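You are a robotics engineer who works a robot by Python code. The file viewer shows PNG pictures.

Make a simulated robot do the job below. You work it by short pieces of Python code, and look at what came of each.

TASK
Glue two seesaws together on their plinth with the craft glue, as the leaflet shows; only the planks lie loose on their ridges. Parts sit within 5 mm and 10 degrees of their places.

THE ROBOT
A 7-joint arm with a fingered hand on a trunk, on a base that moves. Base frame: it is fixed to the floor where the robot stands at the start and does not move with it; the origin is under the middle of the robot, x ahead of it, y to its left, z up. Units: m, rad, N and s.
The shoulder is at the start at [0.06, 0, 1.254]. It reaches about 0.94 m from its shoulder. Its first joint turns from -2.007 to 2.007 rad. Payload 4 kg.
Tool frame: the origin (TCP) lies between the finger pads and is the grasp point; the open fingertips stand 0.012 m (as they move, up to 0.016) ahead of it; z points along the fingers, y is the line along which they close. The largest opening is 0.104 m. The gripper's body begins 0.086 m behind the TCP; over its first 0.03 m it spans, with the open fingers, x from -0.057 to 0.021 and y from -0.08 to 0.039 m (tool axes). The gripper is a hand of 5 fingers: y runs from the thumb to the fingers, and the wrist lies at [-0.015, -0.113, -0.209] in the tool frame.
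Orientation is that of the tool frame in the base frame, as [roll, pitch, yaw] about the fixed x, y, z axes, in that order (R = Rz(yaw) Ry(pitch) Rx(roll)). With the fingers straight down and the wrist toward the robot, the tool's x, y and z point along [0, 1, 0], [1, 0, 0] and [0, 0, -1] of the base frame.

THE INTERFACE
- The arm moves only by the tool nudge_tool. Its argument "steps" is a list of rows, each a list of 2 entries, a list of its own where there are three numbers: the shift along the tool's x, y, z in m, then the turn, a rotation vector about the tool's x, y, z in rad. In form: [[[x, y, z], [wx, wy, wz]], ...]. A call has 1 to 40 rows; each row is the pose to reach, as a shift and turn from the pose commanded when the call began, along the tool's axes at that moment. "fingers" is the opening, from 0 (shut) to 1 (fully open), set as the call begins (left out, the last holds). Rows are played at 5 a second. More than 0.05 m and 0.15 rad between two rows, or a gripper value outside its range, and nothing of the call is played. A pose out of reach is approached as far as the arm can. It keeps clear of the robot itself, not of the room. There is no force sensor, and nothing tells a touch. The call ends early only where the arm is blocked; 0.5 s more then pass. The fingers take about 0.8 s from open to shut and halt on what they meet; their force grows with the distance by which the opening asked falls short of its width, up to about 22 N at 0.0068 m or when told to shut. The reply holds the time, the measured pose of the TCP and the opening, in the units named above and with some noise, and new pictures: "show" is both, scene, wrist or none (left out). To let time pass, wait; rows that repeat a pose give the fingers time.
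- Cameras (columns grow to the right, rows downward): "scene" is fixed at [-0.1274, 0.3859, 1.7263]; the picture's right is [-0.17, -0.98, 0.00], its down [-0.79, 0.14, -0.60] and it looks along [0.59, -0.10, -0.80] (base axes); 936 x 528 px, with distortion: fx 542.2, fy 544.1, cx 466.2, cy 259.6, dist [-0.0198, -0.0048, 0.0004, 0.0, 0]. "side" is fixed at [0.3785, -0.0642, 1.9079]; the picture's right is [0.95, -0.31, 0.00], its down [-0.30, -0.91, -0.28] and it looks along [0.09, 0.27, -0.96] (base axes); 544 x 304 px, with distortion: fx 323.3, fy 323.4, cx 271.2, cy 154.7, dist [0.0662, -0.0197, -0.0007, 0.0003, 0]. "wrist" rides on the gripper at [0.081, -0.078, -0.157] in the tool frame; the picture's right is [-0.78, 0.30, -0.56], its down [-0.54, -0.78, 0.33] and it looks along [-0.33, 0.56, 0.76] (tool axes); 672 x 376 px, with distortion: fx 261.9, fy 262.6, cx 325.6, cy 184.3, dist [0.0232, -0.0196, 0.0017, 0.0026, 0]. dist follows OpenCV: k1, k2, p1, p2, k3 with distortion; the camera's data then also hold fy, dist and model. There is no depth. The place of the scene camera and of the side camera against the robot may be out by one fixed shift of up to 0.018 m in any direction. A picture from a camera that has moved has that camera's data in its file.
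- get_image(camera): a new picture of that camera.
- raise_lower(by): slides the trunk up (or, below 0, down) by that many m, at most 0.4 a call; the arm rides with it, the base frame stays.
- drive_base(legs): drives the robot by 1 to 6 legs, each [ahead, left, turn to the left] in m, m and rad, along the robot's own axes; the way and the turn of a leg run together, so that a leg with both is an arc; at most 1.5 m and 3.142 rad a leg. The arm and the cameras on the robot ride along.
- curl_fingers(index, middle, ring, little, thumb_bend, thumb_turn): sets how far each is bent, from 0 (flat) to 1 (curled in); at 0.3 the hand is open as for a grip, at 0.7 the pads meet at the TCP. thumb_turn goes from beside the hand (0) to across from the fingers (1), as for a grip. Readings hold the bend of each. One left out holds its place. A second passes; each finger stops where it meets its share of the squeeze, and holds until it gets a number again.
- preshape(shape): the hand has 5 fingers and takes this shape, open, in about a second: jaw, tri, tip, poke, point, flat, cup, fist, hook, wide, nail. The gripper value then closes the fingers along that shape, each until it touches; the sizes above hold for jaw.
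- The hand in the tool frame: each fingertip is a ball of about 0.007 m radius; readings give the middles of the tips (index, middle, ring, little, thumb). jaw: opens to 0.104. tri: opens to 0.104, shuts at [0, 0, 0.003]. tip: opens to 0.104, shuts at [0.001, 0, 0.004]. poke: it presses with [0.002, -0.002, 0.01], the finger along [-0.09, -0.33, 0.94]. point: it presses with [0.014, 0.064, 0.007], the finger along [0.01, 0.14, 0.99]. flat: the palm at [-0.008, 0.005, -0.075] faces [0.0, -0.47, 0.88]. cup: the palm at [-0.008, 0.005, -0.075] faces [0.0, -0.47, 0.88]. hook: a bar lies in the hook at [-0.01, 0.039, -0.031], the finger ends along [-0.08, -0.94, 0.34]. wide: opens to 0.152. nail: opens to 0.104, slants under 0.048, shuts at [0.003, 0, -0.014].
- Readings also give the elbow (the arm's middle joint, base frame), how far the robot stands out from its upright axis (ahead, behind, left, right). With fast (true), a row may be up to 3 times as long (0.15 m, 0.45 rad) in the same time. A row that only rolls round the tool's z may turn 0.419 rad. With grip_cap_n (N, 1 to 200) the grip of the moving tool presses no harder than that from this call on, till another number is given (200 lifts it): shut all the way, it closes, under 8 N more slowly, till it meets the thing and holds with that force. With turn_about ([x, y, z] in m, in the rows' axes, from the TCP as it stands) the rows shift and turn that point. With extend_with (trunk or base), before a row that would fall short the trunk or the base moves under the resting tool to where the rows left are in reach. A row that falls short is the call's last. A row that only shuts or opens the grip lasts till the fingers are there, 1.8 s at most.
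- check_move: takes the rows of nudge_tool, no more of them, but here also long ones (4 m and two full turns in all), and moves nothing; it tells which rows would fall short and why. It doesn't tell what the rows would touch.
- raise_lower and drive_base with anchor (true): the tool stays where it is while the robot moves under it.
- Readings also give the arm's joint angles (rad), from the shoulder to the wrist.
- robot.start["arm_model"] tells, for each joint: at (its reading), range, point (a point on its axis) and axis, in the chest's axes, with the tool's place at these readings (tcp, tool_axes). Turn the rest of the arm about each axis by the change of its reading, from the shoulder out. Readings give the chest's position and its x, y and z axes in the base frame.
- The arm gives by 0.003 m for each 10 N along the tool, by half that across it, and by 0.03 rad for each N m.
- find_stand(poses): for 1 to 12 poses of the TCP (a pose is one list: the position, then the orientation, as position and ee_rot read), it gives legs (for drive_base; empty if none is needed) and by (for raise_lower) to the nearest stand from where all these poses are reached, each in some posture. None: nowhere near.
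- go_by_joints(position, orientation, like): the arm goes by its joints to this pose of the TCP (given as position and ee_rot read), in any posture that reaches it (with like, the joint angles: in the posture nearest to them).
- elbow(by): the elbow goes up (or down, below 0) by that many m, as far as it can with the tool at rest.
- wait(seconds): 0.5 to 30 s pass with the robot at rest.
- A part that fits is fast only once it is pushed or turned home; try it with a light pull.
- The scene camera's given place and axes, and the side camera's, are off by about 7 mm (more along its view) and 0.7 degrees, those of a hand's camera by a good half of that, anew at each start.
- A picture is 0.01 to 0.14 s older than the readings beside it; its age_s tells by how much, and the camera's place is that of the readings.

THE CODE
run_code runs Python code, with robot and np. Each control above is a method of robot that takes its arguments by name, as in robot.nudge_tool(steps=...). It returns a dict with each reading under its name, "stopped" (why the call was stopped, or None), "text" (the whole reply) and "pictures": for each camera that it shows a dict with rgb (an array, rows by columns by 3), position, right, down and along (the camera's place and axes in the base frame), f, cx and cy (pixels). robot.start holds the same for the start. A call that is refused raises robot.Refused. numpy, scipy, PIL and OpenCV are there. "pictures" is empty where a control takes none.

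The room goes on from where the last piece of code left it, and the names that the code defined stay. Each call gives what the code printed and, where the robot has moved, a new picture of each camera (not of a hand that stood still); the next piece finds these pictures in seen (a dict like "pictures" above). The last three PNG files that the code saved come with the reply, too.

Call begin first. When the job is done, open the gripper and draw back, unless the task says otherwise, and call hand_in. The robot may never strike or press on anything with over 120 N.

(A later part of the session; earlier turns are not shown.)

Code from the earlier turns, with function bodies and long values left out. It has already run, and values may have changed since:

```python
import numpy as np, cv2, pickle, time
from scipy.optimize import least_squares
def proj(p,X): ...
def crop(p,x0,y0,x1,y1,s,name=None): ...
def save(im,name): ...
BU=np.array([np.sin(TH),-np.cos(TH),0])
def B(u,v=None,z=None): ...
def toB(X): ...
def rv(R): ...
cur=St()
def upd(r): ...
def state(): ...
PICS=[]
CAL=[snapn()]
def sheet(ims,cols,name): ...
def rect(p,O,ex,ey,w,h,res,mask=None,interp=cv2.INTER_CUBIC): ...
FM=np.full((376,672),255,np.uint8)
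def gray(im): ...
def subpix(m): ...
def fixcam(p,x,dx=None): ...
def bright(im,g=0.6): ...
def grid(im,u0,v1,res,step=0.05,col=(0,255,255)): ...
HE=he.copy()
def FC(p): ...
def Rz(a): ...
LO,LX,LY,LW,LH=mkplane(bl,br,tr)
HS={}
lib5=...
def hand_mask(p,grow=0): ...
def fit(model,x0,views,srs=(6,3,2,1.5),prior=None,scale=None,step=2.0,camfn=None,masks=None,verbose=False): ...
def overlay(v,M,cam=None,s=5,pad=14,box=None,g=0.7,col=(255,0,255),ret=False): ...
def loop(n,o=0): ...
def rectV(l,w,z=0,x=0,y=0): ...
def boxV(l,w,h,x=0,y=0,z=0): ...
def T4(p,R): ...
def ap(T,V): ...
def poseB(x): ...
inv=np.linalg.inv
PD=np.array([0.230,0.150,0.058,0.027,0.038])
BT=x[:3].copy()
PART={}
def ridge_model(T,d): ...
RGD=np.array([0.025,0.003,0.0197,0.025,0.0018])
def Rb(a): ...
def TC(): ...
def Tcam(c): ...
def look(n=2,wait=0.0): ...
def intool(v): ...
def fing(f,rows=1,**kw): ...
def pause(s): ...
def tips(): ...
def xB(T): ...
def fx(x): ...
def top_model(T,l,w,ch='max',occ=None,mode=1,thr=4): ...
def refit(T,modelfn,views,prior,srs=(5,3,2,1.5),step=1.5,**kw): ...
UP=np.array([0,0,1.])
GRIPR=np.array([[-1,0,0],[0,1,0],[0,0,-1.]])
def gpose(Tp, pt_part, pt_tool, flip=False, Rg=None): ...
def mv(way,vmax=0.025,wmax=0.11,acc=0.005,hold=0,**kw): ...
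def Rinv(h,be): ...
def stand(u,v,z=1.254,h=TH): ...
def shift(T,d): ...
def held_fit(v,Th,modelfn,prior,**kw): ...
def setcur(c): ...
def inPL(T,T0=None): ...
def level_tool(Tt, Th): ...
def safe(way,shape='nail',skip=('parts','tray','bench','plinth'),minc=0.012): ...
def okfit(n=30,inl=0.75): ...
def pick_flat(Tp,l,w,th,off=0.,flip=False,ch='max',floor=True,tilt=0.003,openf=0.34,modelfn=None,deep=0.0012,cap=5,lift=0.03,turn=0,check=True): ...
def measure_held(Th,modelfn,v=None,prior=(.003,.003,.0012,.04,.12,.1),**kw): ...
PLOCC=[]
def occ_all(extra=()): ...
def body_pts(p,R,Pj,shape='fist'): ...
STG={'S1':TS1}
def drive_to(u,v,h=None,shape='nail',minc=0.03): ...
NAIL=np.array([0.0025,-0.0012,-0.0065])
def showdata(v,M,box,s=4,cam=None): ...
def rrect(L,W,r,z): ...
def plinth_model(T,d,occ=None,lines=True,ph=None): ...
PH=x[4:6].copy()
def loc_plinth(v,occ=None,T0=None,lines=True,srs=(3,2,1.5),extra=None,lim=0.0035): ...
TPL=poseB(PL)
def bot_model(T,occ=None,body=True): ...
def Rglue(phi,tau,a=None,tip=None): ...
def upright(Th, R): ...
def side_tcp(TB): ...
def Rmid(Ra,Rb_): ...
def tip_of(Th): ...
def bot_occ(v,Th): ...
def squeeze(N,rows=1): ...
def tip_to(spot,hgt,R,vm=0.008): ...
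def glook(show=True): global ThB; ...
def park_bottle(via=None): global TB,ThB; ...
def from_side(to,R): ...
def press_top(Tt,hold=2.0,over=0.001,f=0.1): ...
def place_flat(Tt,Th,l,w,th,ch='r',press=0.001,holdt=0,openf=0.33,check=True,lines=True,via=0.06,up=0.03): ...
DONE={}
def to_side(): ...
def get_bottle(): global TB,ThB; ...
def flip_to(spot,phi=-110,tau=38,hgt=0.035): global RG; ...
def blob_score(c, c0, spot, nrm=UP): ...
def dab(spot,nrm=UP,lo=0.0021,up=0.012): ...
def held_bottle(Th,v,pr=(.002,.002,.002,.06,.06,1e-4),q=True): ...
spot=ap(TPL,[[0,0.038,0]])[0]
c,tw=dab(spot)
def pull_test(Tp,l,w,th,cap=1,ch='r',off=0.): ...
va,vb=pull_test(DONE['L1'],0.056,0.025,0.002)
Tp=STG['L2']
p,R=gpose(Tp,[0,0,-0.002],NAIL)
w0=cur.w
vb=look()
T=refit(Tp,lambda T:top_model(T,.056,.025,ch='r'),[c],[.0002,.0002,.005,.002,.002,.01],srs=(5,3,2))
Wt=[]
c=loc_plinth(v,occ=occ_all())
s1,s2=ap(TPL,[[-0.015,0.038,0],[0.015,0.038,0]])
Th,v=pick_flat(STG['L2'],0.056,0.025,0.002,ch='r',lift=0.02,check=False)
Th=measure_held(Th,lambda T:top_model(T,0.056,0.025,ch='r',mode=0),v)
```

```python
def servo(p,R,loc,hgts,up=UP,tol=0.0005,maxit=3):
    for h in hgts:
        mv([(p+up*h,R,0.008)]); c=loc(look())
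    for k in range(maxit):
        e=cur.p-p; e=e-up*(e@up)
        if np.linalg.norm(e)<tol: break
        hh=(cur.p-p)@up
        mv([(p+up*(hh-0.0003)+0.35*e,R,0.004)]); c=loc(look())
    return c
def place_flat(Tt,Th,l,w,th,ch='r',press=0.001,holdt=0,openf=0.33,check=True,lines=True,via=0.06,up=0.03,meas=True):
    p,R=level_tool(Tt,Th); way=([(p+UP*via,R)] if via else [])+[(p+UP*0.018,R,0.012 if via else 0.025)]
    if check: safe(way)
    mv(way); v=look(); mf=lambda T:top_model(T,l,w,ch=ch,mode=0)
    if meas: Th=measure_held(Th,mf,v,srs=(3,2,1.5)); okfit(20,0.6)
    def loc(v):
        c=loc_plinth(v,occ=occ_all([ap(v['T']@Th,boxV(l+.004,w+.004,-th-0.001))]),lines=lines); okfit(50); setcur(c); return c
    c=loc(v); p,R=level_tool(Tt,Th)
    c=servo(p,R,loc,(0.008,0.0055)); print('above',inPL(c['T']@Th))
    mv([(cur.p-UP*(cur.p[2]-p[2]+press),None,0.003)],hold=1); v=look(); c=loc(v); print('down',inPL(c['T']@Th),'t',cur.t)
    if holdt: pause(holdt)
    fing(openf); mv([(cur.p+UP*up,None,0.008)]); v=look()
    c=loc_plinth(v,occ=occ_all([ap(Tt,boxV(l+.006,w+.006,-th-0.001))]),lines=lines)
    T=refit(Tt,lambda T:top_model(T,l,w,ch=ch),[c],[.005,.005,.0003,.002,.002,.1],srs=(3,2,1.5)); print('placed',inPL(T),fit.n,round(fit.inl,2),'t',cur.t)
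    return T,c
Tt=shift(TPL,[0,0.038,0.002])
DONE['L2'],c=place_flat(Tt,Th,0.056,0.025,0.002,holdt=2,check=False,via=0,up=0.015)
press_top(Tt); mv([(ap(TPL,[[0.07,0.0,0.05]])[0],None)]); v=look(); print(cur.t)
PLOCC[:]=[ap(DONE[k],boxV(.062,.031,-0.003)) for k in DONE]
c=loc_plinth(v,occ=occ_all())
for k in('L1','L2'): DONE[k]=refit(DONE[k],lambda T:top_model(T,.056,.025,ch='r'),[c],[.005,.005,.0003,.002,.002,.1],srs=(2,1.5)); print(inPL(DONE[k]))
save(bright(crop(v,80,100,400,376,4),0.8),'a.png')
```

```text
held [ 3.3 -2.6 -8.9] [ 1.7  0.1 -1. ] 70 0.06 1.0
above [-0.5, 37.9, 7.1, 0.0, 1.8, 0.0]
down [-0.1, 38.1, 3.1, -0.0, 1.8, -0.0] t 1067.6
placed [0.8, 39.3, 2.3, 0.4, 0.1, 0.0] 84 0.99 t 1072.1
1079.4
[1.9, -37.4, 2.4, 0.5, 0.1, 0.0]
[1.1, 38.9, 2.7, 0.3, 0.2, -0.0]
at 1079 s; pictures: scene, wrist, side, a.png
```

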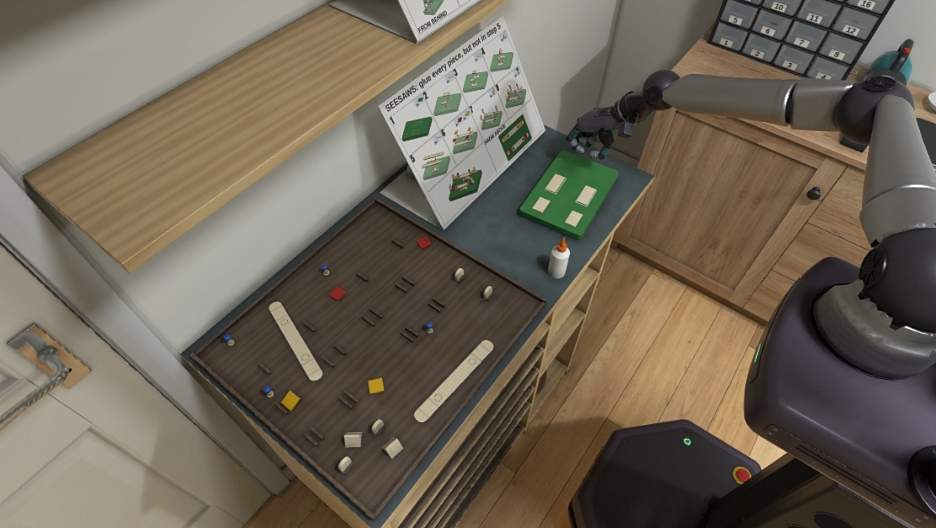

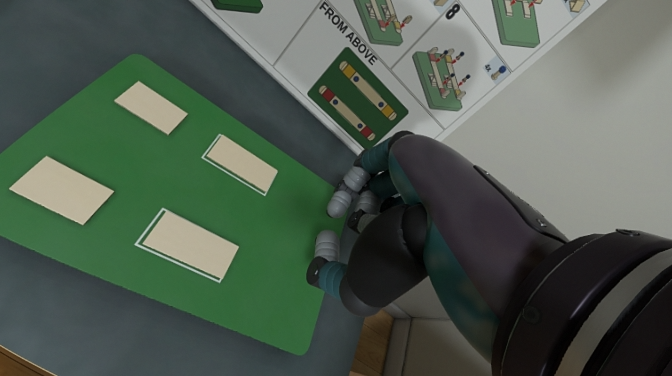

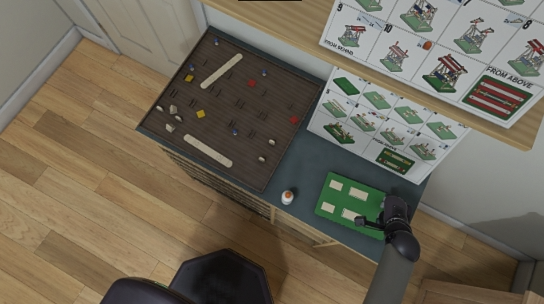

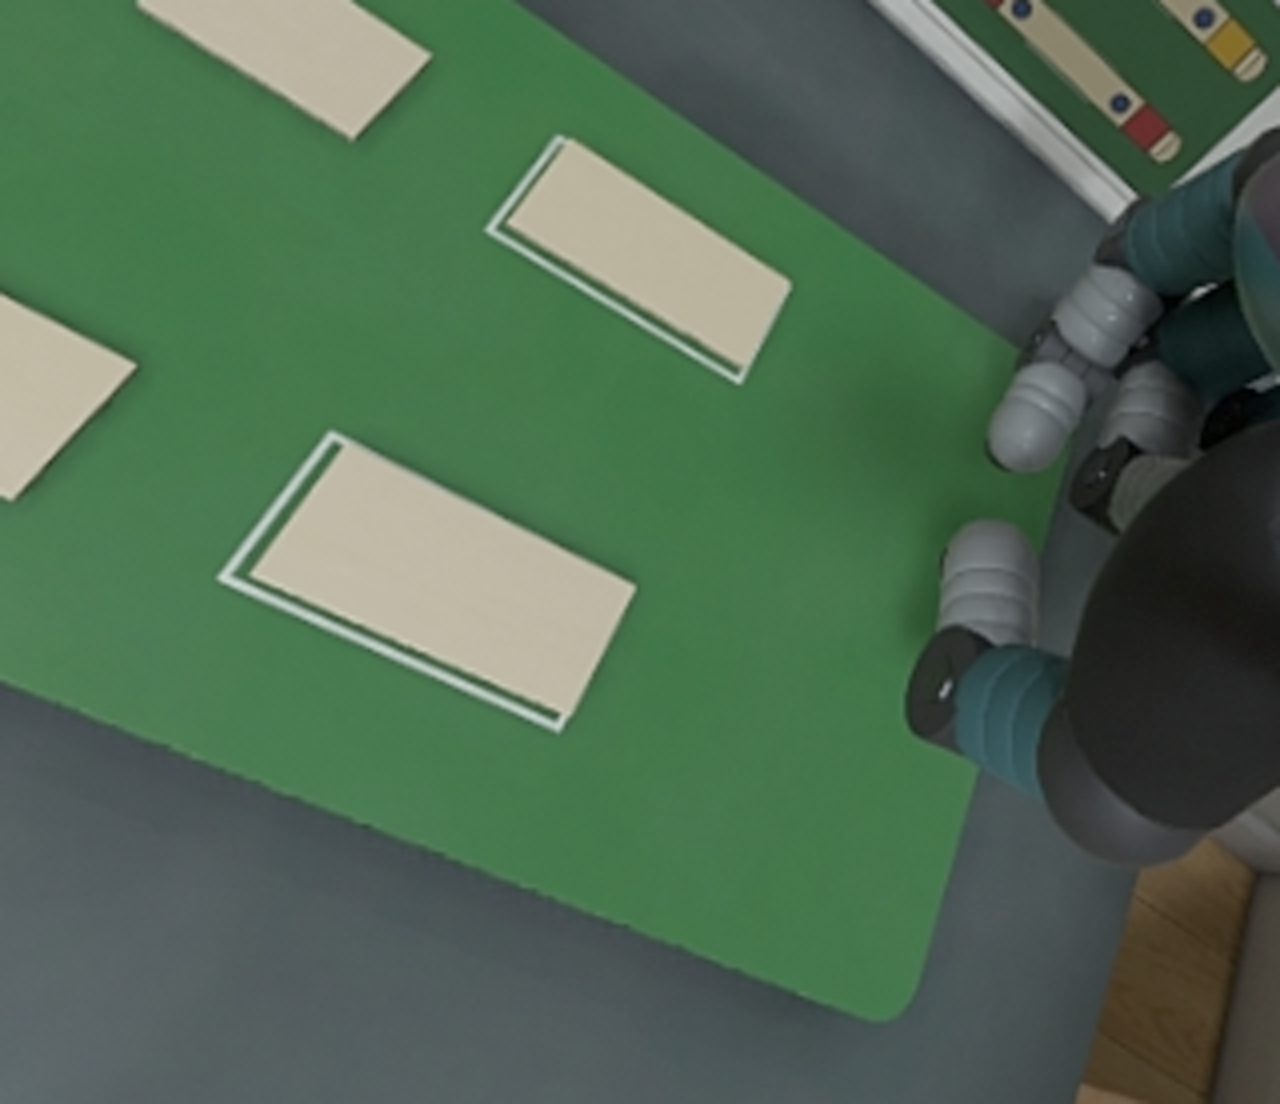

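```python
COMP=np.array([-0.0007,-0.0005,0])
TGT={'S2':np.array([0.0008,-0.0378,0.004]),'S1':np.array([0.0004,0.0384,0.004])}
get_bottle()
sp=[ap(TPL,[TGT[k]+[dx,0,-0.002]])[0] for k,dx in(('S2',-0.009),('S2',0.009),('S1',0.009),('S1',-0.009))]
flip_to(sp[0]); ims=[]
for s in sp: c1,t1=dab(s); ims.append(bright(crop(c1,170,100,300,230,4),0.9))
v=park_bottle()
from_side(ap(TPL,[[0.02,-0.02,0.07]])[0],Rb(96)); upd(robot.preshape(shape='nail')); v=look()
sheet(ims,4,'a.png'); save(crop(v,150,130,400,376,4),'b.png')
```

```text
clear {'bench': 0.043, 'plinth': 0.067, 'bottle': 0.041} err 0.0002 jm [0.43 0.82 1.32 0.36 1.4  0.52 2.33] q [ 1.27  1.89  0.49  2.05 -0.73 -1.48  0.45]
bottle at [0.2751, 0.425, 0.8192]
clear {'bench': 0.067, 'plinth': 0.066} err 0.0002 jm [0.71 0.86 1.82 0.5  2.29 0.59 1.39] q [ 0.45  1.21 -0.06  1.75 -0.24 -1.01 -1.61]
dab h 1.8 off [-0.4 -0.3] t 1107.9 change 1.33
dab h 2.2 off [-0.1  0.5] t 1111.8 change 1.29
Traceback (most recent call last):
  File "code76", line 7, in <module>
    for s in sp: c1,t1=dab(s); ims.append(bright(crop(c1,170,100,300,230,4),0.9))
                       ~~~^^^
  File "code70", line 29, in dab
    goto(0.012,0.015); c0=glook(False); goto(0.006,0.006); c=glook(False)
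                          ~~~~~^^^^^^^
  File "code64", line 11, in glook
    v=look(); ThB=held_bottle(ThB,v); c=loc_plinth(v,occ=occ_all(bot_occ(v,ThB))); setcur(c)
                                        ~~~~~~~~~~^^^^^^^^^^^^^^^^^^^^^^^^^^^^^^^
  File "code52", line 18, in loc_plinth
    x=fit(lambda x:M,np.zeros(6),[v],srs=srs,prior=[.0005]*3+[.0005]*3,camfn=lambda k,x:fixcam(v,x),step=2.5)
RuntimeError: no edges
at 1115 s; pictures: scene, wrist, side
```

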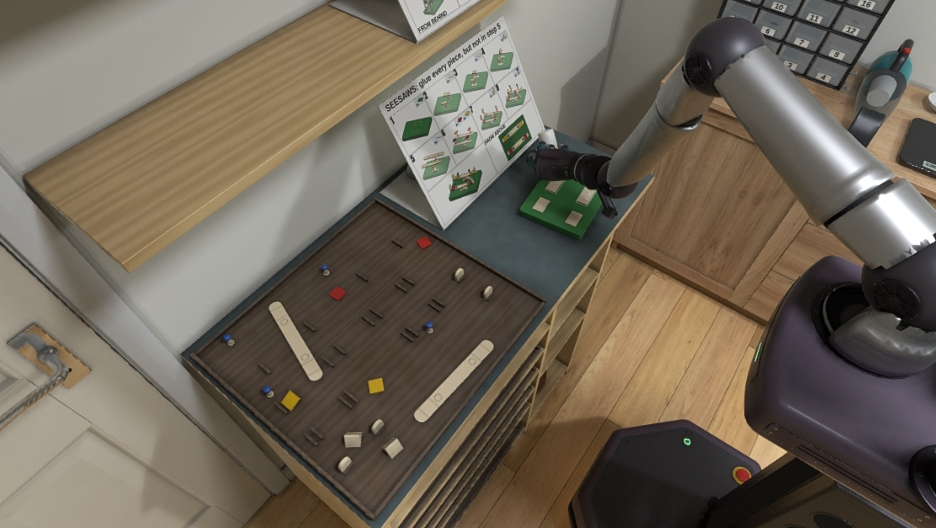

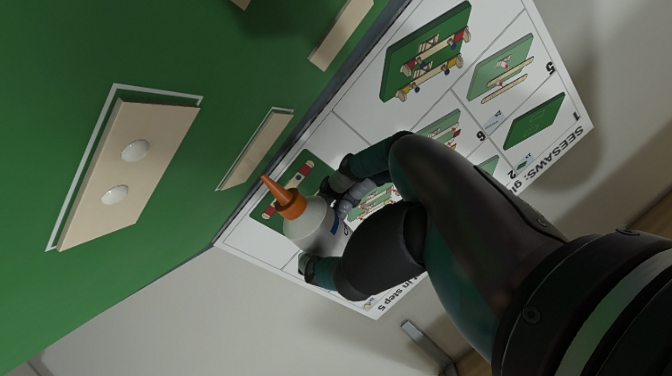

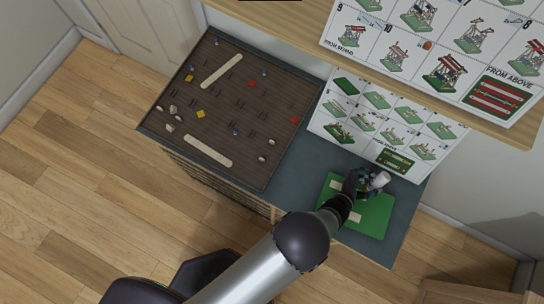

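```python
src=lib5.replace("""                if cc[:,2].min()<0.02: continue
                idx=hull_idx(cam,V) if isinstance(m['idx'],str) else m['idx']
""","""                vis=(cc[:,2]>0.02)&(np.hypot(cc[:,0],cc[:,1])<2.2*cc[:,2])
                if isinstance(m['idx'],str):
                    if cc[:,2].min()<0.02: continue
                    idx=hull_idx(cam,V)
                else: idx=[e for e in m['idx'] if vis[e[0]] and vis[e[1]]]
""")
a=src.index('def fit(model'); b=src.index('def overlay'); exec(src[a:b])
def plinth_edges(T,cam,occ=None,lines=True):
    L,Wd,l,w,y=PD; h,r=PH; cp=ap(inv(T),[cam['position']])[0]; V=[]; idx=[]
    for a,b,facing in(((L/2-r,-Wd/2),(-L/2+r,-Wd/2),-Wd/2-cp[1]),((L/2,Wd/2-r),(L/2,-Wd/2+r),cp[0]-L/2),((-L/2+r,Wd/2),(L/2-r,Wd/2),cp[1]-Wd/2),((-L/2,-Wd/2+r),(-L/2,Wd/2-r),-L/2-cp[0])):
        z=-h if facing>0 else 0; o=len(V)
        V+=[(a[0]+(b[0]-a[0])*s,a[1]+(b[1]-a[1])*s,z) for s in np.linspace(0,1,7)]; idx+=[(o+i,o+i+1) for i in range(6)]
    M=[dict(V=ap(T,np.array(V)),idx=idx,ch='green',mode=1,thr=2,occ=occ,w=0.7)]
    if lines: M+=[dict(V=ap(T,np.vstack([rectV(l,w,0,0,y),rectV(l,w,0,0,-y)])),idx=loop(4)+loop(4,4),ch='lum',mode=2,thr=6,occ=occ)]
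    return M
# leaflet reference
LRES=0.0005; refs=[rect(FC(p),LO,LX,LY,LW,LH,LRES,FM) for p in CAL[:7]]
bm=[]
for p,(im,m) in zip(CAL[:7],refs):
    mk=FM.copy()
    for mm in bot_model(poseB([*BT,0])): cv2.fillConvexPoly(mk,cv2.convexHull(proj(FC(p),mm['V']).astype(np.int32)),0)
    bm.append(rect(FC(p),LO,LX,LY,LW,LH,LRES,cv2.erode(mk,np.ones((7,7),np.uint8)))[1])
num=sum(gray(r[0])*cv2.GaussianBlur(cv2.erode(m.astype(np.float32),np.ones((31,31))),(0,0),4) for r,m in zip(refs,bm)); den=sum(cv2.GaussianBlur(cv2.erode(m.astype(np.float32),np.ones((31,31))),(0,0),4) for m in bm)
LREF=(num/np.maximum(den,1e-3)).astype(np.float32); LMK=cv2.erode((den>0.5).astype(np.uint8),np.ones((45,45),np.uint8),borderValue=0,borderType=cv2.BORDER_CONSTANT)
LPT=cv2.goodFeaturesToTrack(LREF,120,0.05,22,mask=LMK,blockSize=11).reshape(-1,2).astype(int)
def leaf_matches(v,occ=()):
    mk=hand_mask(v,2).copy()
    for O in occ:
        if ((O-v['position'])@v['along']).min()>0.02: cv2.fillConvexPoly(mk,cv2.convexHull(proj(v,O).astype(np.int32)),0)
    im,m=rect(v,LO,LX,LY,LW,LH,LRES,mk,cv2.INTER_LINEAR); g=gray(im); m=cv2.erode(m.astype(np.uint8),np.ones((37,37),np.uint8)); X=[];U=[]; hw,sr=14,7
    for x,y in LPT:
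        if not m[y,x]: continue
        s=subpix(cv2.matchTemplate(g[y-hw-sr:y+hw+sr+1,x-hw-sr:x+hw+sr+1],LREF[y-hw:y+hw+1,x-hw:x+hw+1],cv2.TM_CCOEFF_NORMED))
        if s and s[2]>0.8: X.append(LO+(x+.5)*LRES*LX+(y+.5)*LRES*LY); U.append(LO+(s[0]+x-sr+.5)*LRES*LX+(s[1]+y-sr+.5)*LRES*LY)
    return (np.array(X),np.atleast_2d(proj(v,np.array(U)))) if X else (np.zeros((0,3)),np.zeros((0,2)))
def loc_plinth(v,occ=None,T0=None,lines=True,srs=(3,2,1.5),extra=None,lim=0.0035,leaf=True):
    T0=TPL if T0 is None else T0; M=plinth_edges(T0,v,occ=occ,lines=lines)+list(extra or [])
    x=fit(lambda x:M,np.zeros(6),[v],srs=srs,prior=[.0005]*3+[.0005]*3,camfn=lambda k,x:fixcam(v,x),step=2.5); data=fit.data; loc_plinth.nl=0
    if leaf:
        X,U=leaf_matches(v,occ or ()); loc_plinth.nl=len(X)
        if len(X)>=8:
            def f(x):
                c=fixcam(v,x); r=np.concatenate([w*((np.atleast_2d(proj(c,M[mi]['V'][i]*(1-s)+M[mi]['V'][j]*s))-tg)*nr).sum(1) for k,mi,i,j,s,tg,nr,w,b in data]+[0.7*(proj(c,X)-U).ravel()])/0.4
                return np.r_[np.sign(r)*np.sqrt(np.log1p(r*r))*0.8,x/0.0007]
            x=least_squares(f,x,x_scale=0.001,max_nfev=15).x; loc_plinth.lr=np.median(np.abs(proj(fixcam(v,x),X)-U))
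    c=fixcam(v,x); c['T']=Tcam(c)@inv(TC()); loc_plinth.d=toB(c['T'][:3,3]-v['T'][:3,3]); loc_plinth.r=toB(rv(c['T'][:3,:3]@v['T'][:3,:3].T))
    assert np.linalg.norm(loc_plinth.d)<lim,('plinth fix far off',loc_plinth.d)
    return c
for pp in PICS[-60::4]+[PICS[-1]]:
    if toB(pp['tp'])[0]<0.38: continue
    vv=fixcam(pp,HE); vv['T']=Tcam(vv)@inv(TC()); c0_=loc_plinth(vv,occ=occ_all(),lim=1,leaf=False); d0=loc_plinth.d; c=loc_plinth(vv,occ=occ_all(),lim=1)
    print(pp['id'],np.round(toB(pp['tp']),3),np.round(d0*1000,1),np.round(loc_plinth.d*1000,1),np.round(loc_plinth.r*1000,1),fit.n,loc_plinth.nl,round(loc_plinth.lr,2))
```

```text
166 [0.534 0.558 0.881] [-0.2 -0.4  0.1] [-0.2 -0.4  0.1] [-0.4 -0.4  0.3] 201 23 0.07
170 [0.487 0.475 0.835] [ 0.2  1.2 -0.2] [ 0.2  1.2 -0.1] [ 0.3 -0.7  0.1] 221 22 0.09
174 [0.553 0.558 0.865] [-0.2  1.2 -1.1] [-0.2  1.2 -1.1] [ 0.3  0.5 -0.9] 186 18 0.09
178 [0.553 0.559 0.866] [-0.   1.1 -0.5] [ 0.   1.  -0.5] [ 0.3  0.6 -1.1] 187 18 0.11
182 [0.553 0.559 0.866] [-0.   1.1 -0.5] [ 0.   1.  -0.5] [ 0.3  0.5 -1.1] 187 18 0.1
190 [0.472 0.588 0.898] [-2.3  0.5  0.2] [-2.5  0.5  0.3] [ 1.  -0.5  1.4] 171 20 0.16
194 [0.501 0.591 0.899] [-1.3  1.1  0.7] [-1.9 -0.1  1. ] [1.5 0.6 0.6] 192 43 0.14
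202 [0.554 0.556 0.842] [-0.8  1.5  1.3] [-0.9  1.6  1.3] [-0.2 -0.4  1.3] 186 18 0.16
206 [0.478 0.551 0.84 ] [-0.6  0.3  0.4] [-0.7  0.4  0.4] [-0.  -0.2  0.7] 200 26 0.06
210 [0.477 0.551 0.834] [1.7 1.3 0.1] [1.6 1.3 0.1] [ 0.1 -0.6  0.5] 194 25 0.05
218 [0.487 0.511 0.9  ] [0.  1.1 0.3] [0.2 1.  0.4] [ 1.   1.1 -0.6] 252 32 0.21
222 [0.506 0.513 0.9  ] [-0.9  0.4  1.9] [-0.9  0.4  1.9] [0.7 0.4 0.1] 230 6 0.21
225 [0.497 0.589 0.906] [-1.3  1.2  0.4] [-1.2  0.5  0.6] [ 1.8  1.5 -0. ] 195 40 0.17
at 1115 s; pictures: none, as the robot has not moved
```

```python
glook()
for s in sp[2:]: c1,t1=dab(s); ims.append(bright(crop(c1,170,100,300,230,4),0.9))
v=park_bottle()
from_side(STG['S2'][:3,3]+UP*0.10+BU*0.02,Rb(96)); upd(robot.preshape(shape='nail')); v=look()
sheet(ims,4,'a.png')
Th,v=pick_flat(STG['S2'],0.04,0.025,0.002,ch='r',lift=0.02); Th=measure_held(Th,lambda T:top_model(T,0.04,0.025,ch='r',mode=0),v)
Tt=shift(TPL,TGT['S2']+COMP)
DONE['S2'],c=place_flat(Tt,Th,0.04,0.025,0.002,holdt=2,check=False,via=0,up=0.015,meas=False)
press_top(Tt); v=look(); save(crop(v,200,120,400,330,5),'b.png')
```

```text
tip in plinth [ 9.3 36.6 13.2] tilt 41 t 1114.6
dab h 2.2 off [-1.7  0.4] t 1117.2 change 1.35
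dab h 2.4 off [-0.9  0. ] t 1121.7 change 1.35
parked [0.2747, 0.4231, 0.8191, -0.0, -0.7, -0.1] 190 0.91 t 1136.2
clear {'bench': 0.067, 'bottle': 0.041} err 0.0001 jm [0.49 0.88 1.39 0.34 1.41 0.58 2.61] q [ 1.17  1.16  0.81  1.71 -1.45  0.19  0.39]
clear {'bottle': 0.072} err 0.0002 jm [0.97 1.36 2.01 0.95 1.43 1.71 2.48] q [ 0.68  1.15  0.18  1.64 -1.1  -0.29  0.4 ]
hover [0.4065, 0.4603, 0.8437, 6.2, 0.1, 0.0] 79 0.11
low [-0.6  0.3 -5.8] 0.0354
w 0.0224 0.0185 [[2.5, 15.5, -13.1], [3.3, -18.4, -14.1]]
held [ 3.8 -2.9 -8.8] [ 2.3  1.  -1.3] 55 0.05 1.0
above [0.6, -38.1, 9.1, -0.2, 2.2, 0.9]
down [1.2, -37.7, 4.9, -0.4, 2.1, 0.8] t 1155.8
placed [-3.6, -37.2, 4.0, 4.8, 0.0, 0.0] 50 0.56 t 1160.3
at 1166 s; pictures: scene, wrist, side, b.png
```

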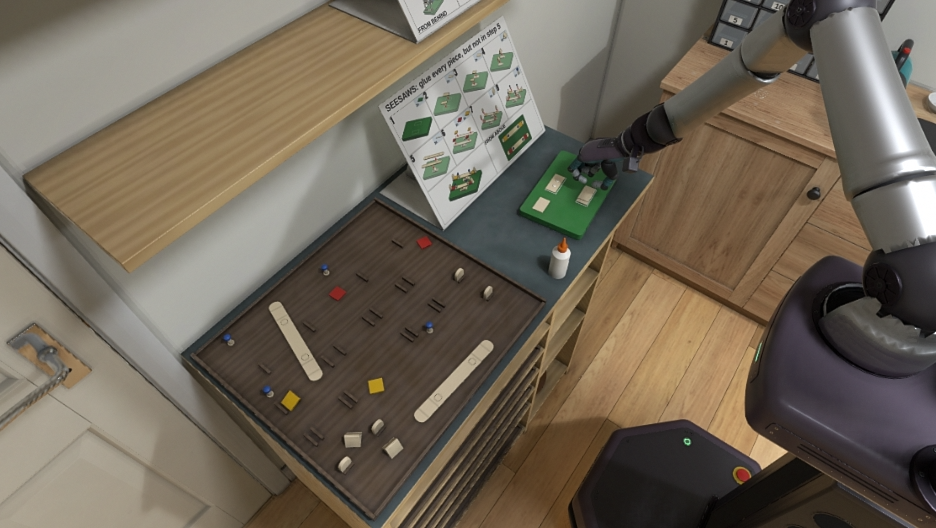

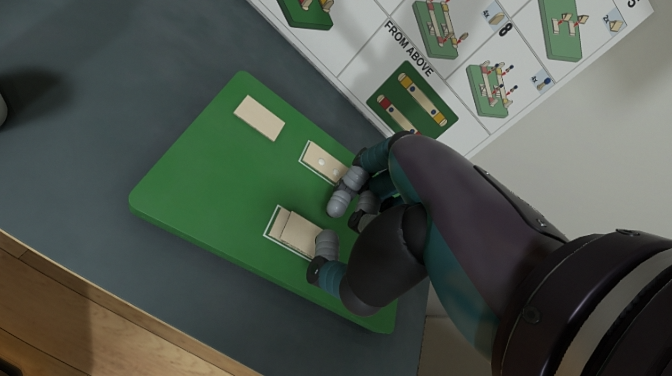

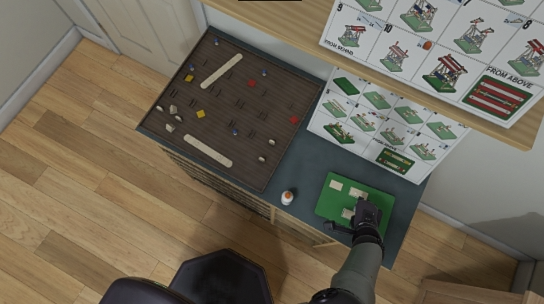

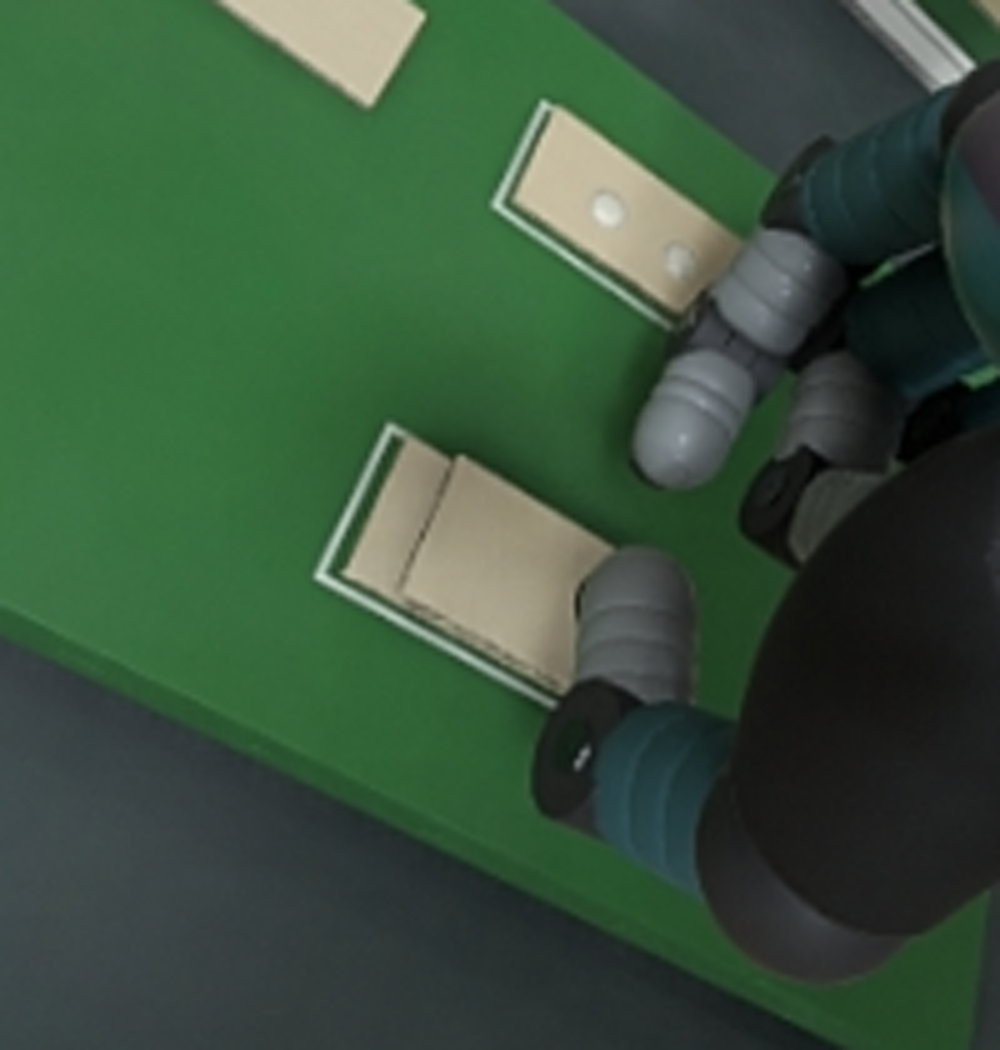

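```python
Th,v=pick_flat(STG['S1'],0.04,0.025,0.002,ch='r',lift=0.02); Th=measure_held(Th,lambda T:top_model(T,0.04,0.025,ch='r',mode=0),v)
Tt=shift(TPL,TGT['S1']+COMP)
DONE['S1'],c=place_flat(Tt,Th,0.04,0.025,0.002,holdt=2,check=False,via=0,up=0.015,meas=False)
press_top(Tt); mv([(ap(TPL,[[0.075,0.03,0.03]])[0],None)]); v=look(3); c=loc_plinth(v,occ=occ_all())
def plan(c,z,x0=-0.04,x1=0.04,y0=-0.06,y1=0.06,res=0.00012,step=0.005,T0=None,g=0.9):
    T0=TPL if T0 is None else T0
    im=rect(c,ap(T0,[[x0,y1,z]])[0],T0[:3,0],-T0[:3,1],x1-x0,y1-y0,res)[0]; return grid(bright(im,g),x0,y1,res,step,col=(0,0,255))
save(plan(c,0.004),'a.png')
```

```text
clear {'bottle': 0.065} err 0.0001 jm [1.21 1.43 2.27 1.19 1.1  1.72 1.81] q [ 0.65  1.25  0.3   1.39 -1.65 -0.13  0.97]
hover [0.3981, 0.5379, 0.8441, 5.9, 0.2, 0.0] 80 0.15
low [-0.8  0.5 -5.8] 0.0355
w 0.0229 0.0196 [[3.5, 17.1, -13.1], [1.4, -18.9, -14.4]]
held [ 3.3 -1.6 -8.6] [0.8 2.3 0.5] 59 0.08 0.97
above [-0.7, 38.1, 8.5, -0.0, 0.8, 2.3]
down [-0.6, 37.5, 4.7, -0.0, 0.9, 2.2] t 1178.9
placed [0.8, 37.6, 4.3, 0.2, 0.1, -0.0] 69 0.9 t 1183.5
at 1191 s; pictures: scene, wrist, side, a.png
```

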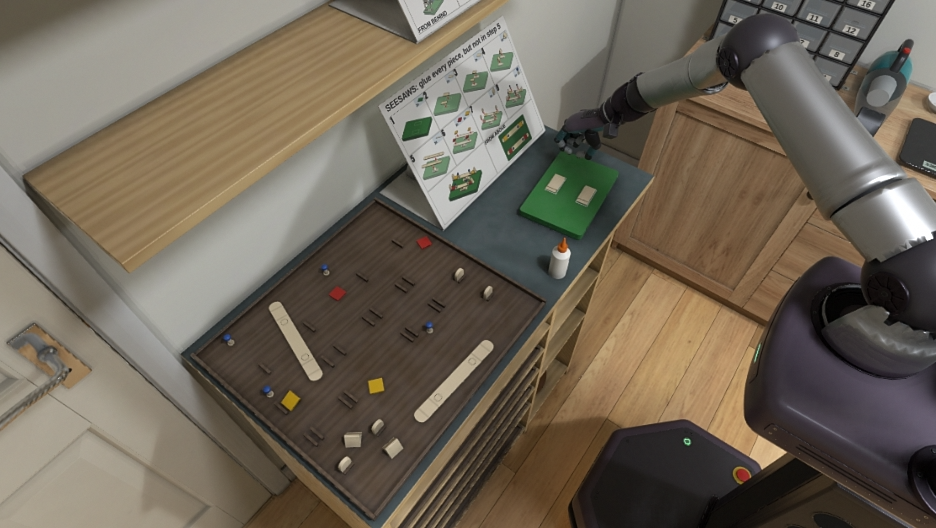

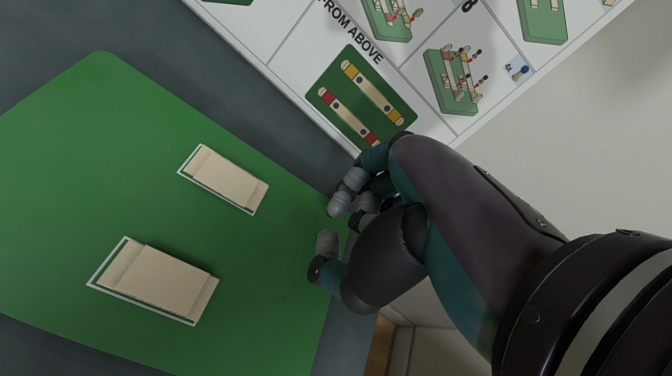

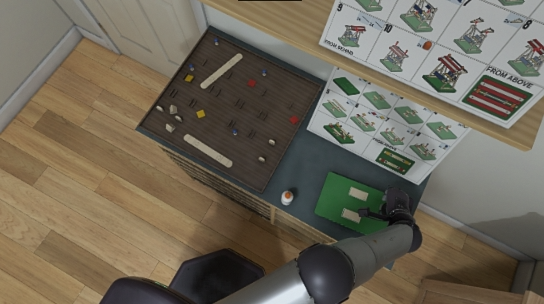

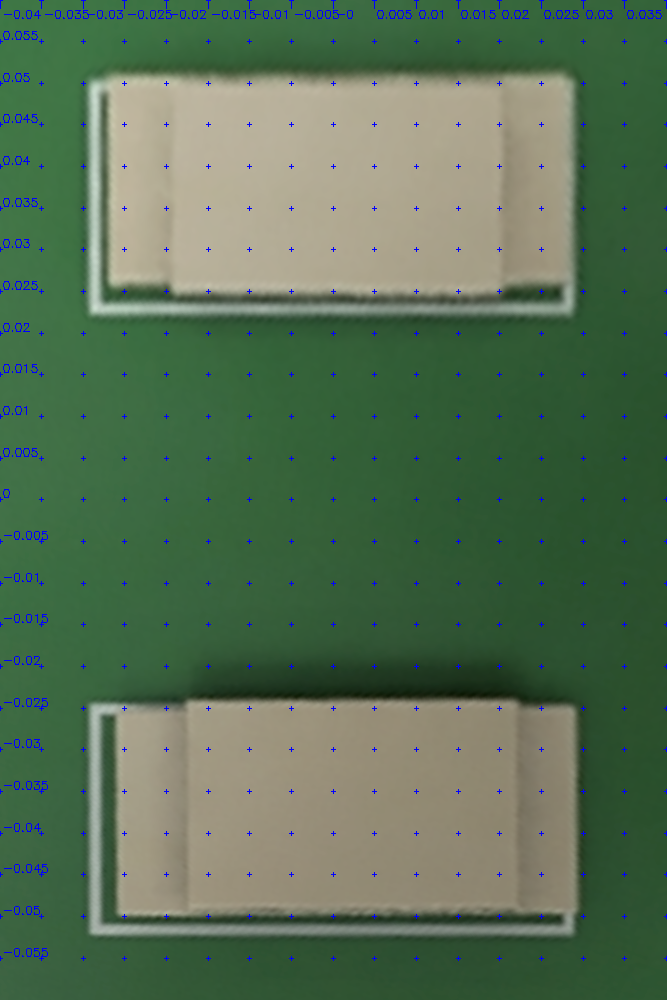

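```python
DONE['S2']=shift(TPL,[0.0024,-0.0365,0.004]); DONE['S1']=shift(TPL,[0.0007,0.0378,0.004]); COMP=np.array([-0.0012,-0.0005,0])
PLOCC[:]=[ap(DONE[k],boxV(.062,.031,-0.006,z=0.003)) for k in('L1','L2')]
pause(30); ims=[]
for k,th,off,l in(('S2',0.0012,0,.04),('S1',0.0012,0,.04),('L2',0.002,-0.0235,.056)):
    mv([(cur.p+UP*0.005,None)]); va,vb=pull_test(DONE[k],l,0.025,th,off=off); ims+=[crop(x,260,160,380,300,3.5) for x in(va,vb)]
sheet(ims[0::2]+ims[1::2],3,'a.png')
```

```text
w 0.0216 0.0087 [2.5, -36.6, 4.0, 0.1, -0.0, 0.0] [ 0.   0.8 -0.5] [2.5, -36.6, 4.2, 0.3, 0.0, -0.0] [-0.1  0.5 -0.5]
w 0.021 0.0012 [0.8, 37.6, 4.2, 0.1, 0.1, -0.0] [0.3 0.5 0. ] [0.8, 37.6, 4.2, 0.1, 0.1, -0.0] [ 0.7 -0.8  0.1]
w 0.0259 0.0209 [0.8, 39.1, 1.9, -0.4, 0.2, -0.0] [ 0.5 -0.1 -0.2] [0.8, 39.1, 1.7, -0.1, 0.2, -0.0] [ 0.1 -0.4 -0.1]
at 1254 s; pictures: scene, wrist, side, a.png
```

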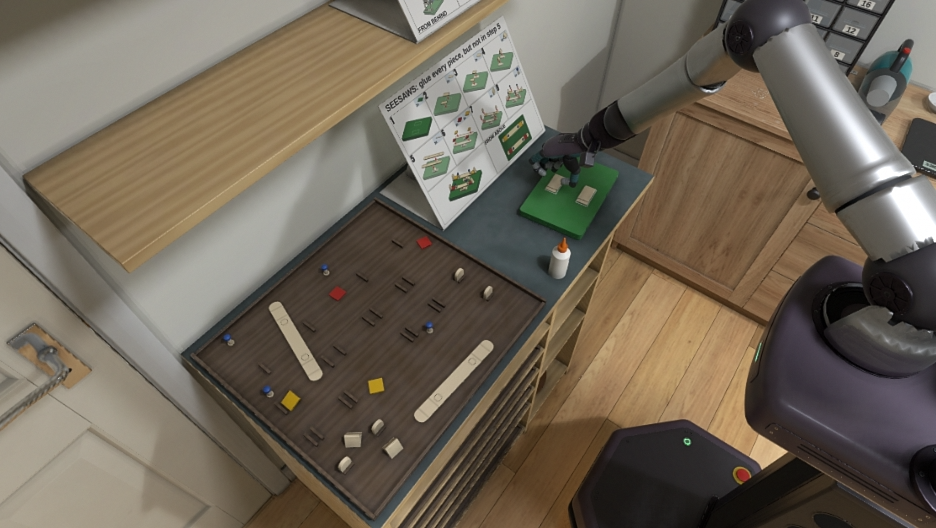

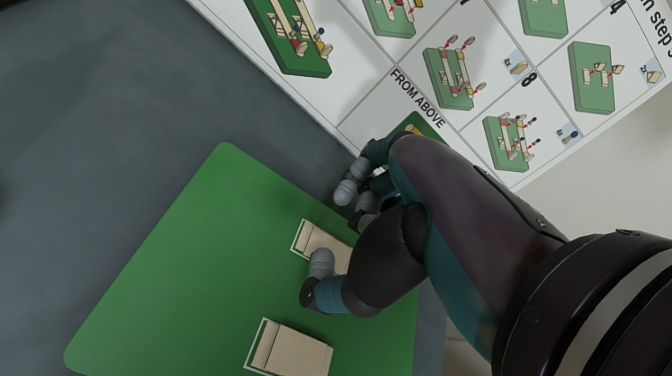

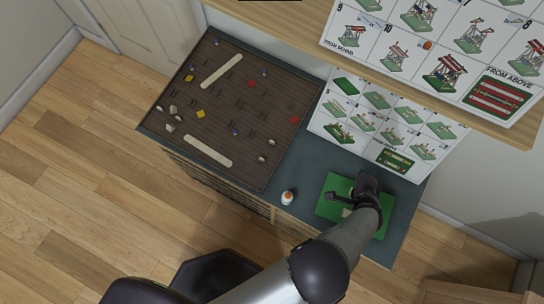

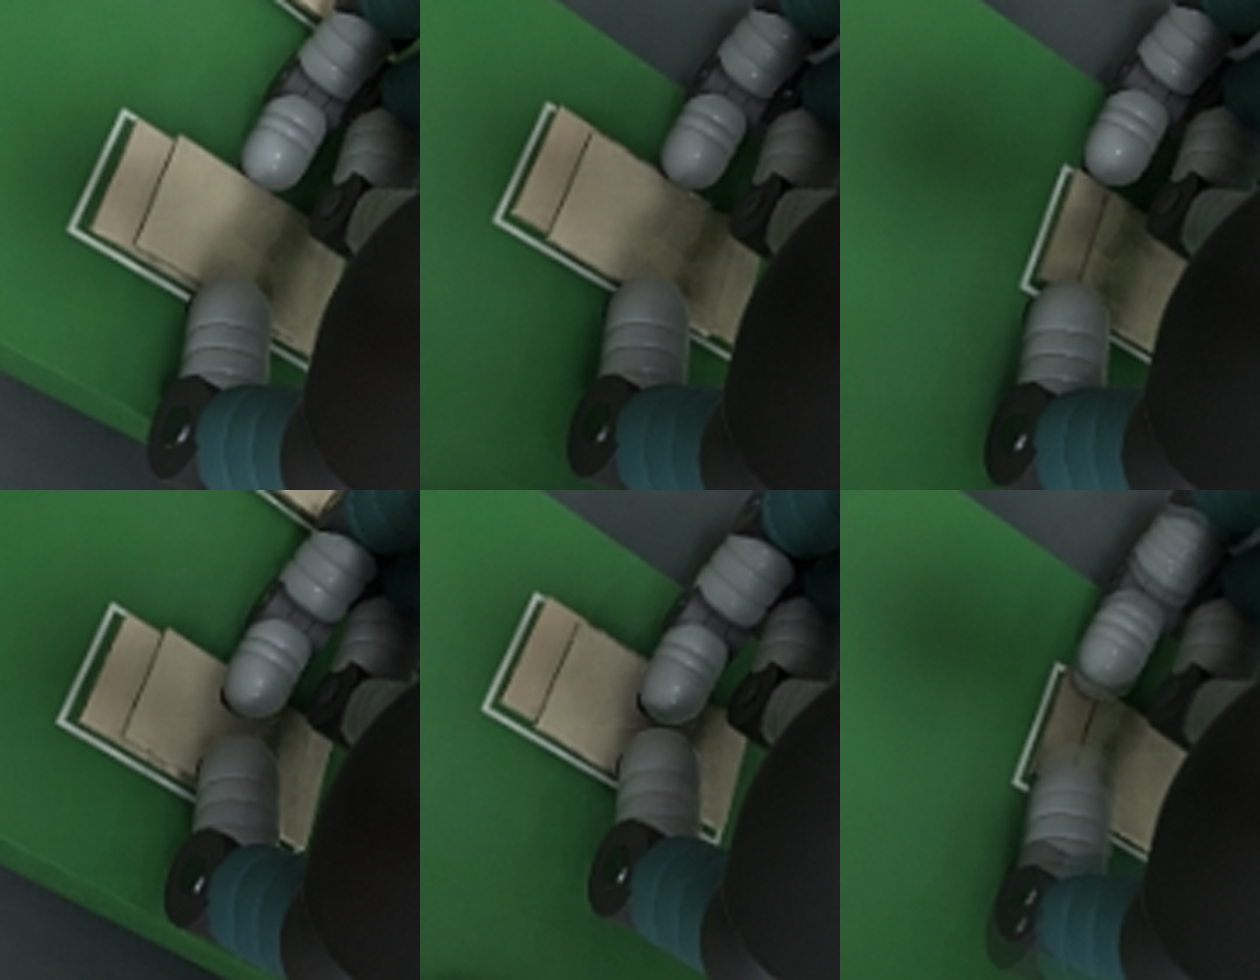

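```python
p=HS['tip',0.34]; pc=intool(p)
ims=[]
for x0 in (0.000,0.008):
    im=bright(rect(pc,np.array([x0,-0.07,-0.07]),np.array([0,1.,0]),np.array([0,0,1.]),0.14,0.095,0.00016)[0],0.5)
    for y in np.arange(-0.07,0.07,0.01):
        for z in np.arange(-0.07,0.025,0.01): cv2.drawMarker(im,(int((y+0.07)/0.00016),int((z+0.07)/0.00016)),(0,255,255) if abs(y)>1e-4 and abs(z)>1e-4 else (255,0,0),cv2.MARKER_CROSS,7,1)
    ims.append(im)
sheet(ims,1,'a.png')
way=[(cur.p+UP*0.06,None),(B(0.33,0.56,0.98),Rb(100)),(B(0.15,0.47,0.98),Rb(120))]; safe(way); mv(way)
drive_to(0.0,-0.08); upd(robot.preshape(shape='tip')); fing(0.34)
way=[(B(-0.17,0.47,0.93),Rb(130))]; safe(way); mv(way); v=look(wait=0.5); state()
```

```text
clear {'bottle': 0.065} err 0.0002 jm [1.42 1.12 2.18 0.78 0.97 1.58 1.49] q [ 0.26  0.81  0.29  1.88 -1.22 -0.17  0.62]
base [ 0.003 -0.08   0.754]
clear {} err 0.0 jm [1.81 1.14 2.36 0.78 1.74 1.75 2.43] q [-0.09  0.94  0.14  1.8  -0.97 -0.26  0.46]
t 1267.9 tcpB [-0.1698  0.4695  0.9277] rpy [-179.7   -0.2  172.9] w 0.0338 q [-0.08  0.94  0.14  1.8  -0.96 -0.26  0.45] elbowB [-0.024  0.261  1.458] chest z 1.2508
at 1268 s; pictures: scene, wrist, side, a.png
```

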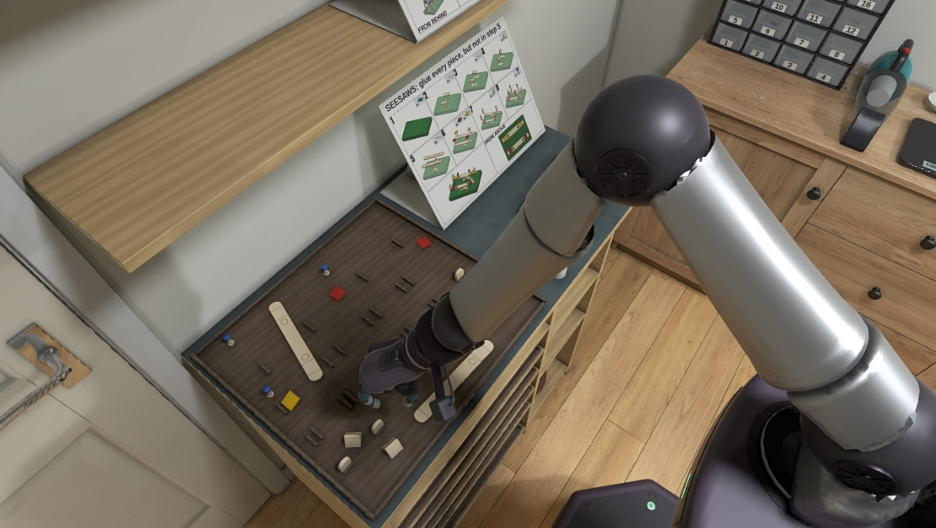

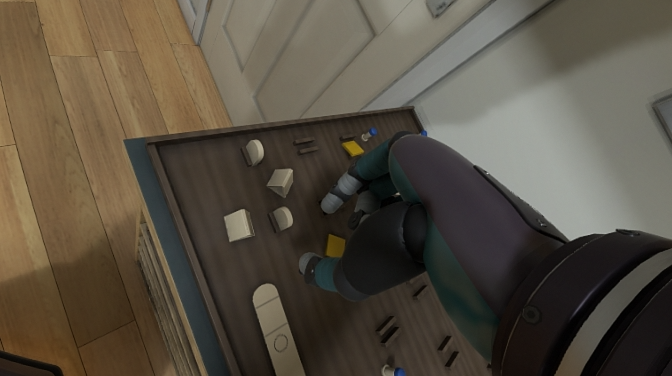

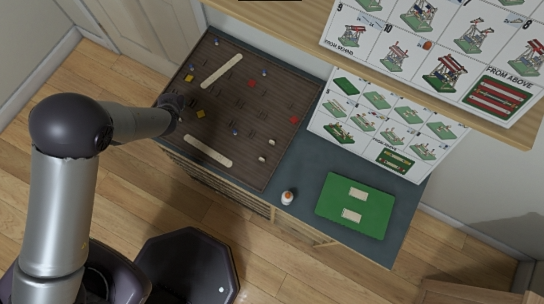

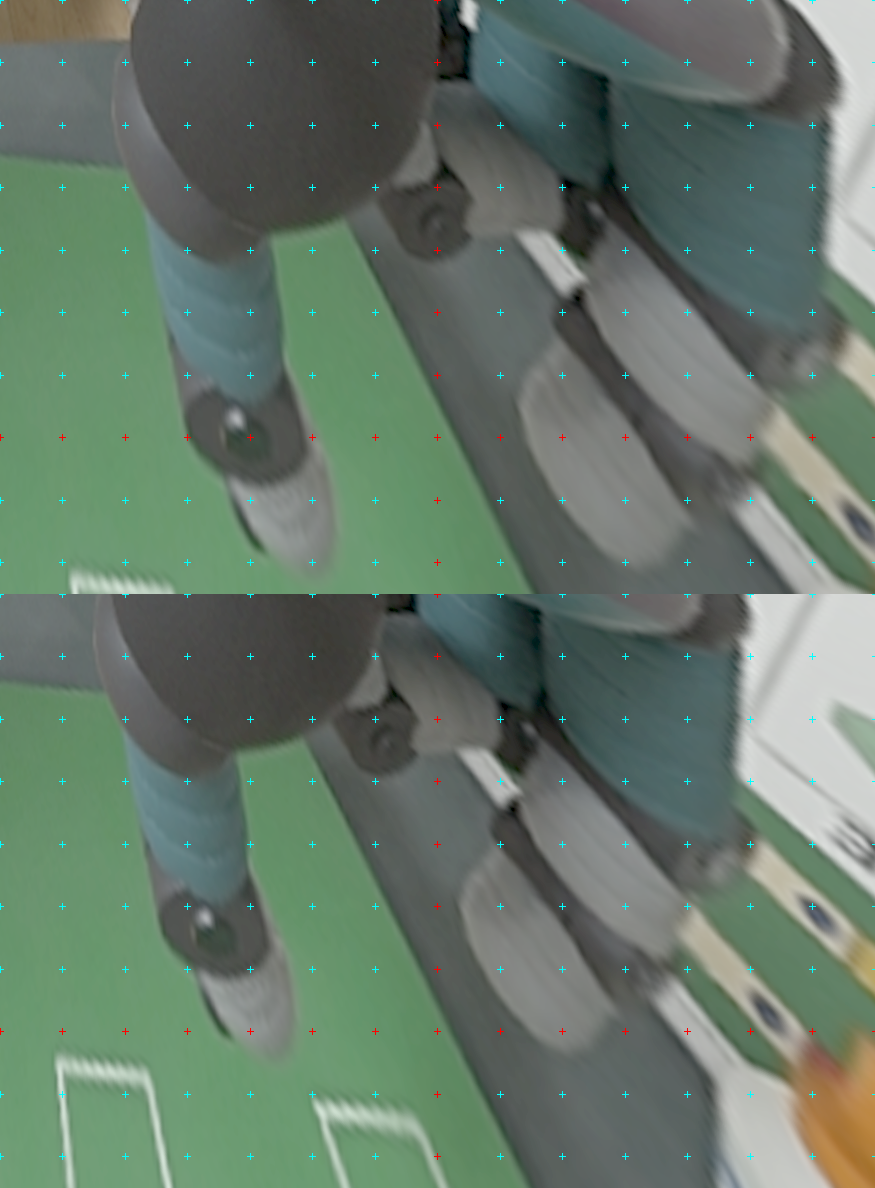

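```python
TIP=np.array([0.0003,-0.0008,0.0035])
def pick_up(Tp,modelfn,hg,openf,flip=False,turn=0,off=(0,0),cap=4,hover=0.03,prior=(.004,.004,.0006,.002,.002,.1),lift=0.04,nmin=20,check=True,stop=False):
    Rg=Rz(turn)@GRIPR; pose=lambda T:gpose(T,[off[0],off[1],hg],TIP,flip,Rg)
    p,R=pose(Tp); way=[(p+UP*(hover+0.04),R),(p+UP*hover,R,0.012)]
    if check: safe(way)
    mv(way,fingers=openf); v=look()
    Tp=refit(Tp,modelfn,[v],list(prior),srs=(4,3,2,1.5),step=1.2); okfit(nmin); print('hover',fx(xB(Tp)),fit.n,round(fit.med,2),cur.w); p,R=pose(Tp); pick_up.vh=v; pick_up.Tp=Tp
    if stop: return Tp,v
    mv([(p+UP*0.014,R,0.006)]); v=look()
    Tp=refit(Tp,modelfn,[v],[.0015,.0015,.0006,.002,.002,.01],srs=(2.5,1.5),step=1.2); okfit(nmin*0.7,0.6); p,R=pose(Tp); print('low',np.round((v['T'][:3,3]-p)@R*1000,1))
    mv([(p+UP*0.008,R,0.004),(p,R,0.005)]); v=look(); pick_up.va=v
    try: Tq=refit(Tp,modelfn,[v],[.001,.001,.0006,.002,.002,.01],srs=(2,1.5),step=1.2); okfit(nmin*0.6,0.6); Tp=Tq
    except Exception as e: print('no fit at depth')
    p,R=pose(Tp); e=(v['T'][:3,3]-p)@R; print('at',np.round(e*1000,1))
    if abs(e[0])>0.0008: mv([(cur.p-R[:,0]*e[0]*0.8,None,0.003)])
    Th=inv(T4(cur.p,cur.R))@Tp
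    fing(0,grip_cap_n=cap); w0=cur.w; pick_up.vb=look()
    mv([(cur.p+UP*0.012,None,0.004),(cur.p+UP*lift,None,0.01)]); v=look(); print('w',w0,cur.w,tips())
    return Th,v
def held_up(Th,modelfn,v,prior=(.002,.002,.0015,.04,.1,.05),srs=(3,2,1.5)):
    Th=refit(Th,modelfn,[intool(v)],list(prior),srs=srs,step=1.2)
    print('held',np.round(Th[:3,3]*1000,1),np.round(np.degrees(rv((GRIPR.T@Th[:3,:3]))),1),fit.n,round(fit.med,2),round(fit.inl,2)); return Th
rm=lambda T:ridge_model(T,RGD)
TG1=poseB(PART['G1'])
Th,v=pick_up(TG1,rm,0.0085,0.34,hover=0.028); state()
Th=held_up(Th,rm,v)
sheet([bright(crop(x,270,160,380,300,5)) for x in(pick_up.va,pick_up.vb)]+[overlay(intool(v),rm(Th),box=(270,160,380,300),s=5)],3,'a.png')
```

```text
clear {} err 0.0001 jm [1.82 1.3  2.16 0.89 0.72 1.46 2.04] q [-0.03  1.18  0.21  1.51 -2.12 -0.51  0.89]
hover [-0.2025, 0.4507, 0.8243, 81.8, -0.0, -0.0] 77 0.11 0.0338
low [  1.8  -0.7 -14.9]
at [-0.3  0.2 -2.3]
w 0.0155 0.0132 [[0.1, 17.0, 4.1], [0.2, -14.0, 4.2]]
t 1276.7 tcpB [-0.2039  0.4513  0.8764] rpy [-179.6    0.3 -144.9] w 0.0132 q [-0.08  1.14  0.15  1.53 -2.05 -0.55  0.87] elbowB [-0.026  0.297  1.395] chest z 1.2502
held [-0.8  0.  13.7] [-0.4 -3.   0.6] 40 0.06 1.0
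at 1277 s; pictures: scene, wrist, side, a.png
```

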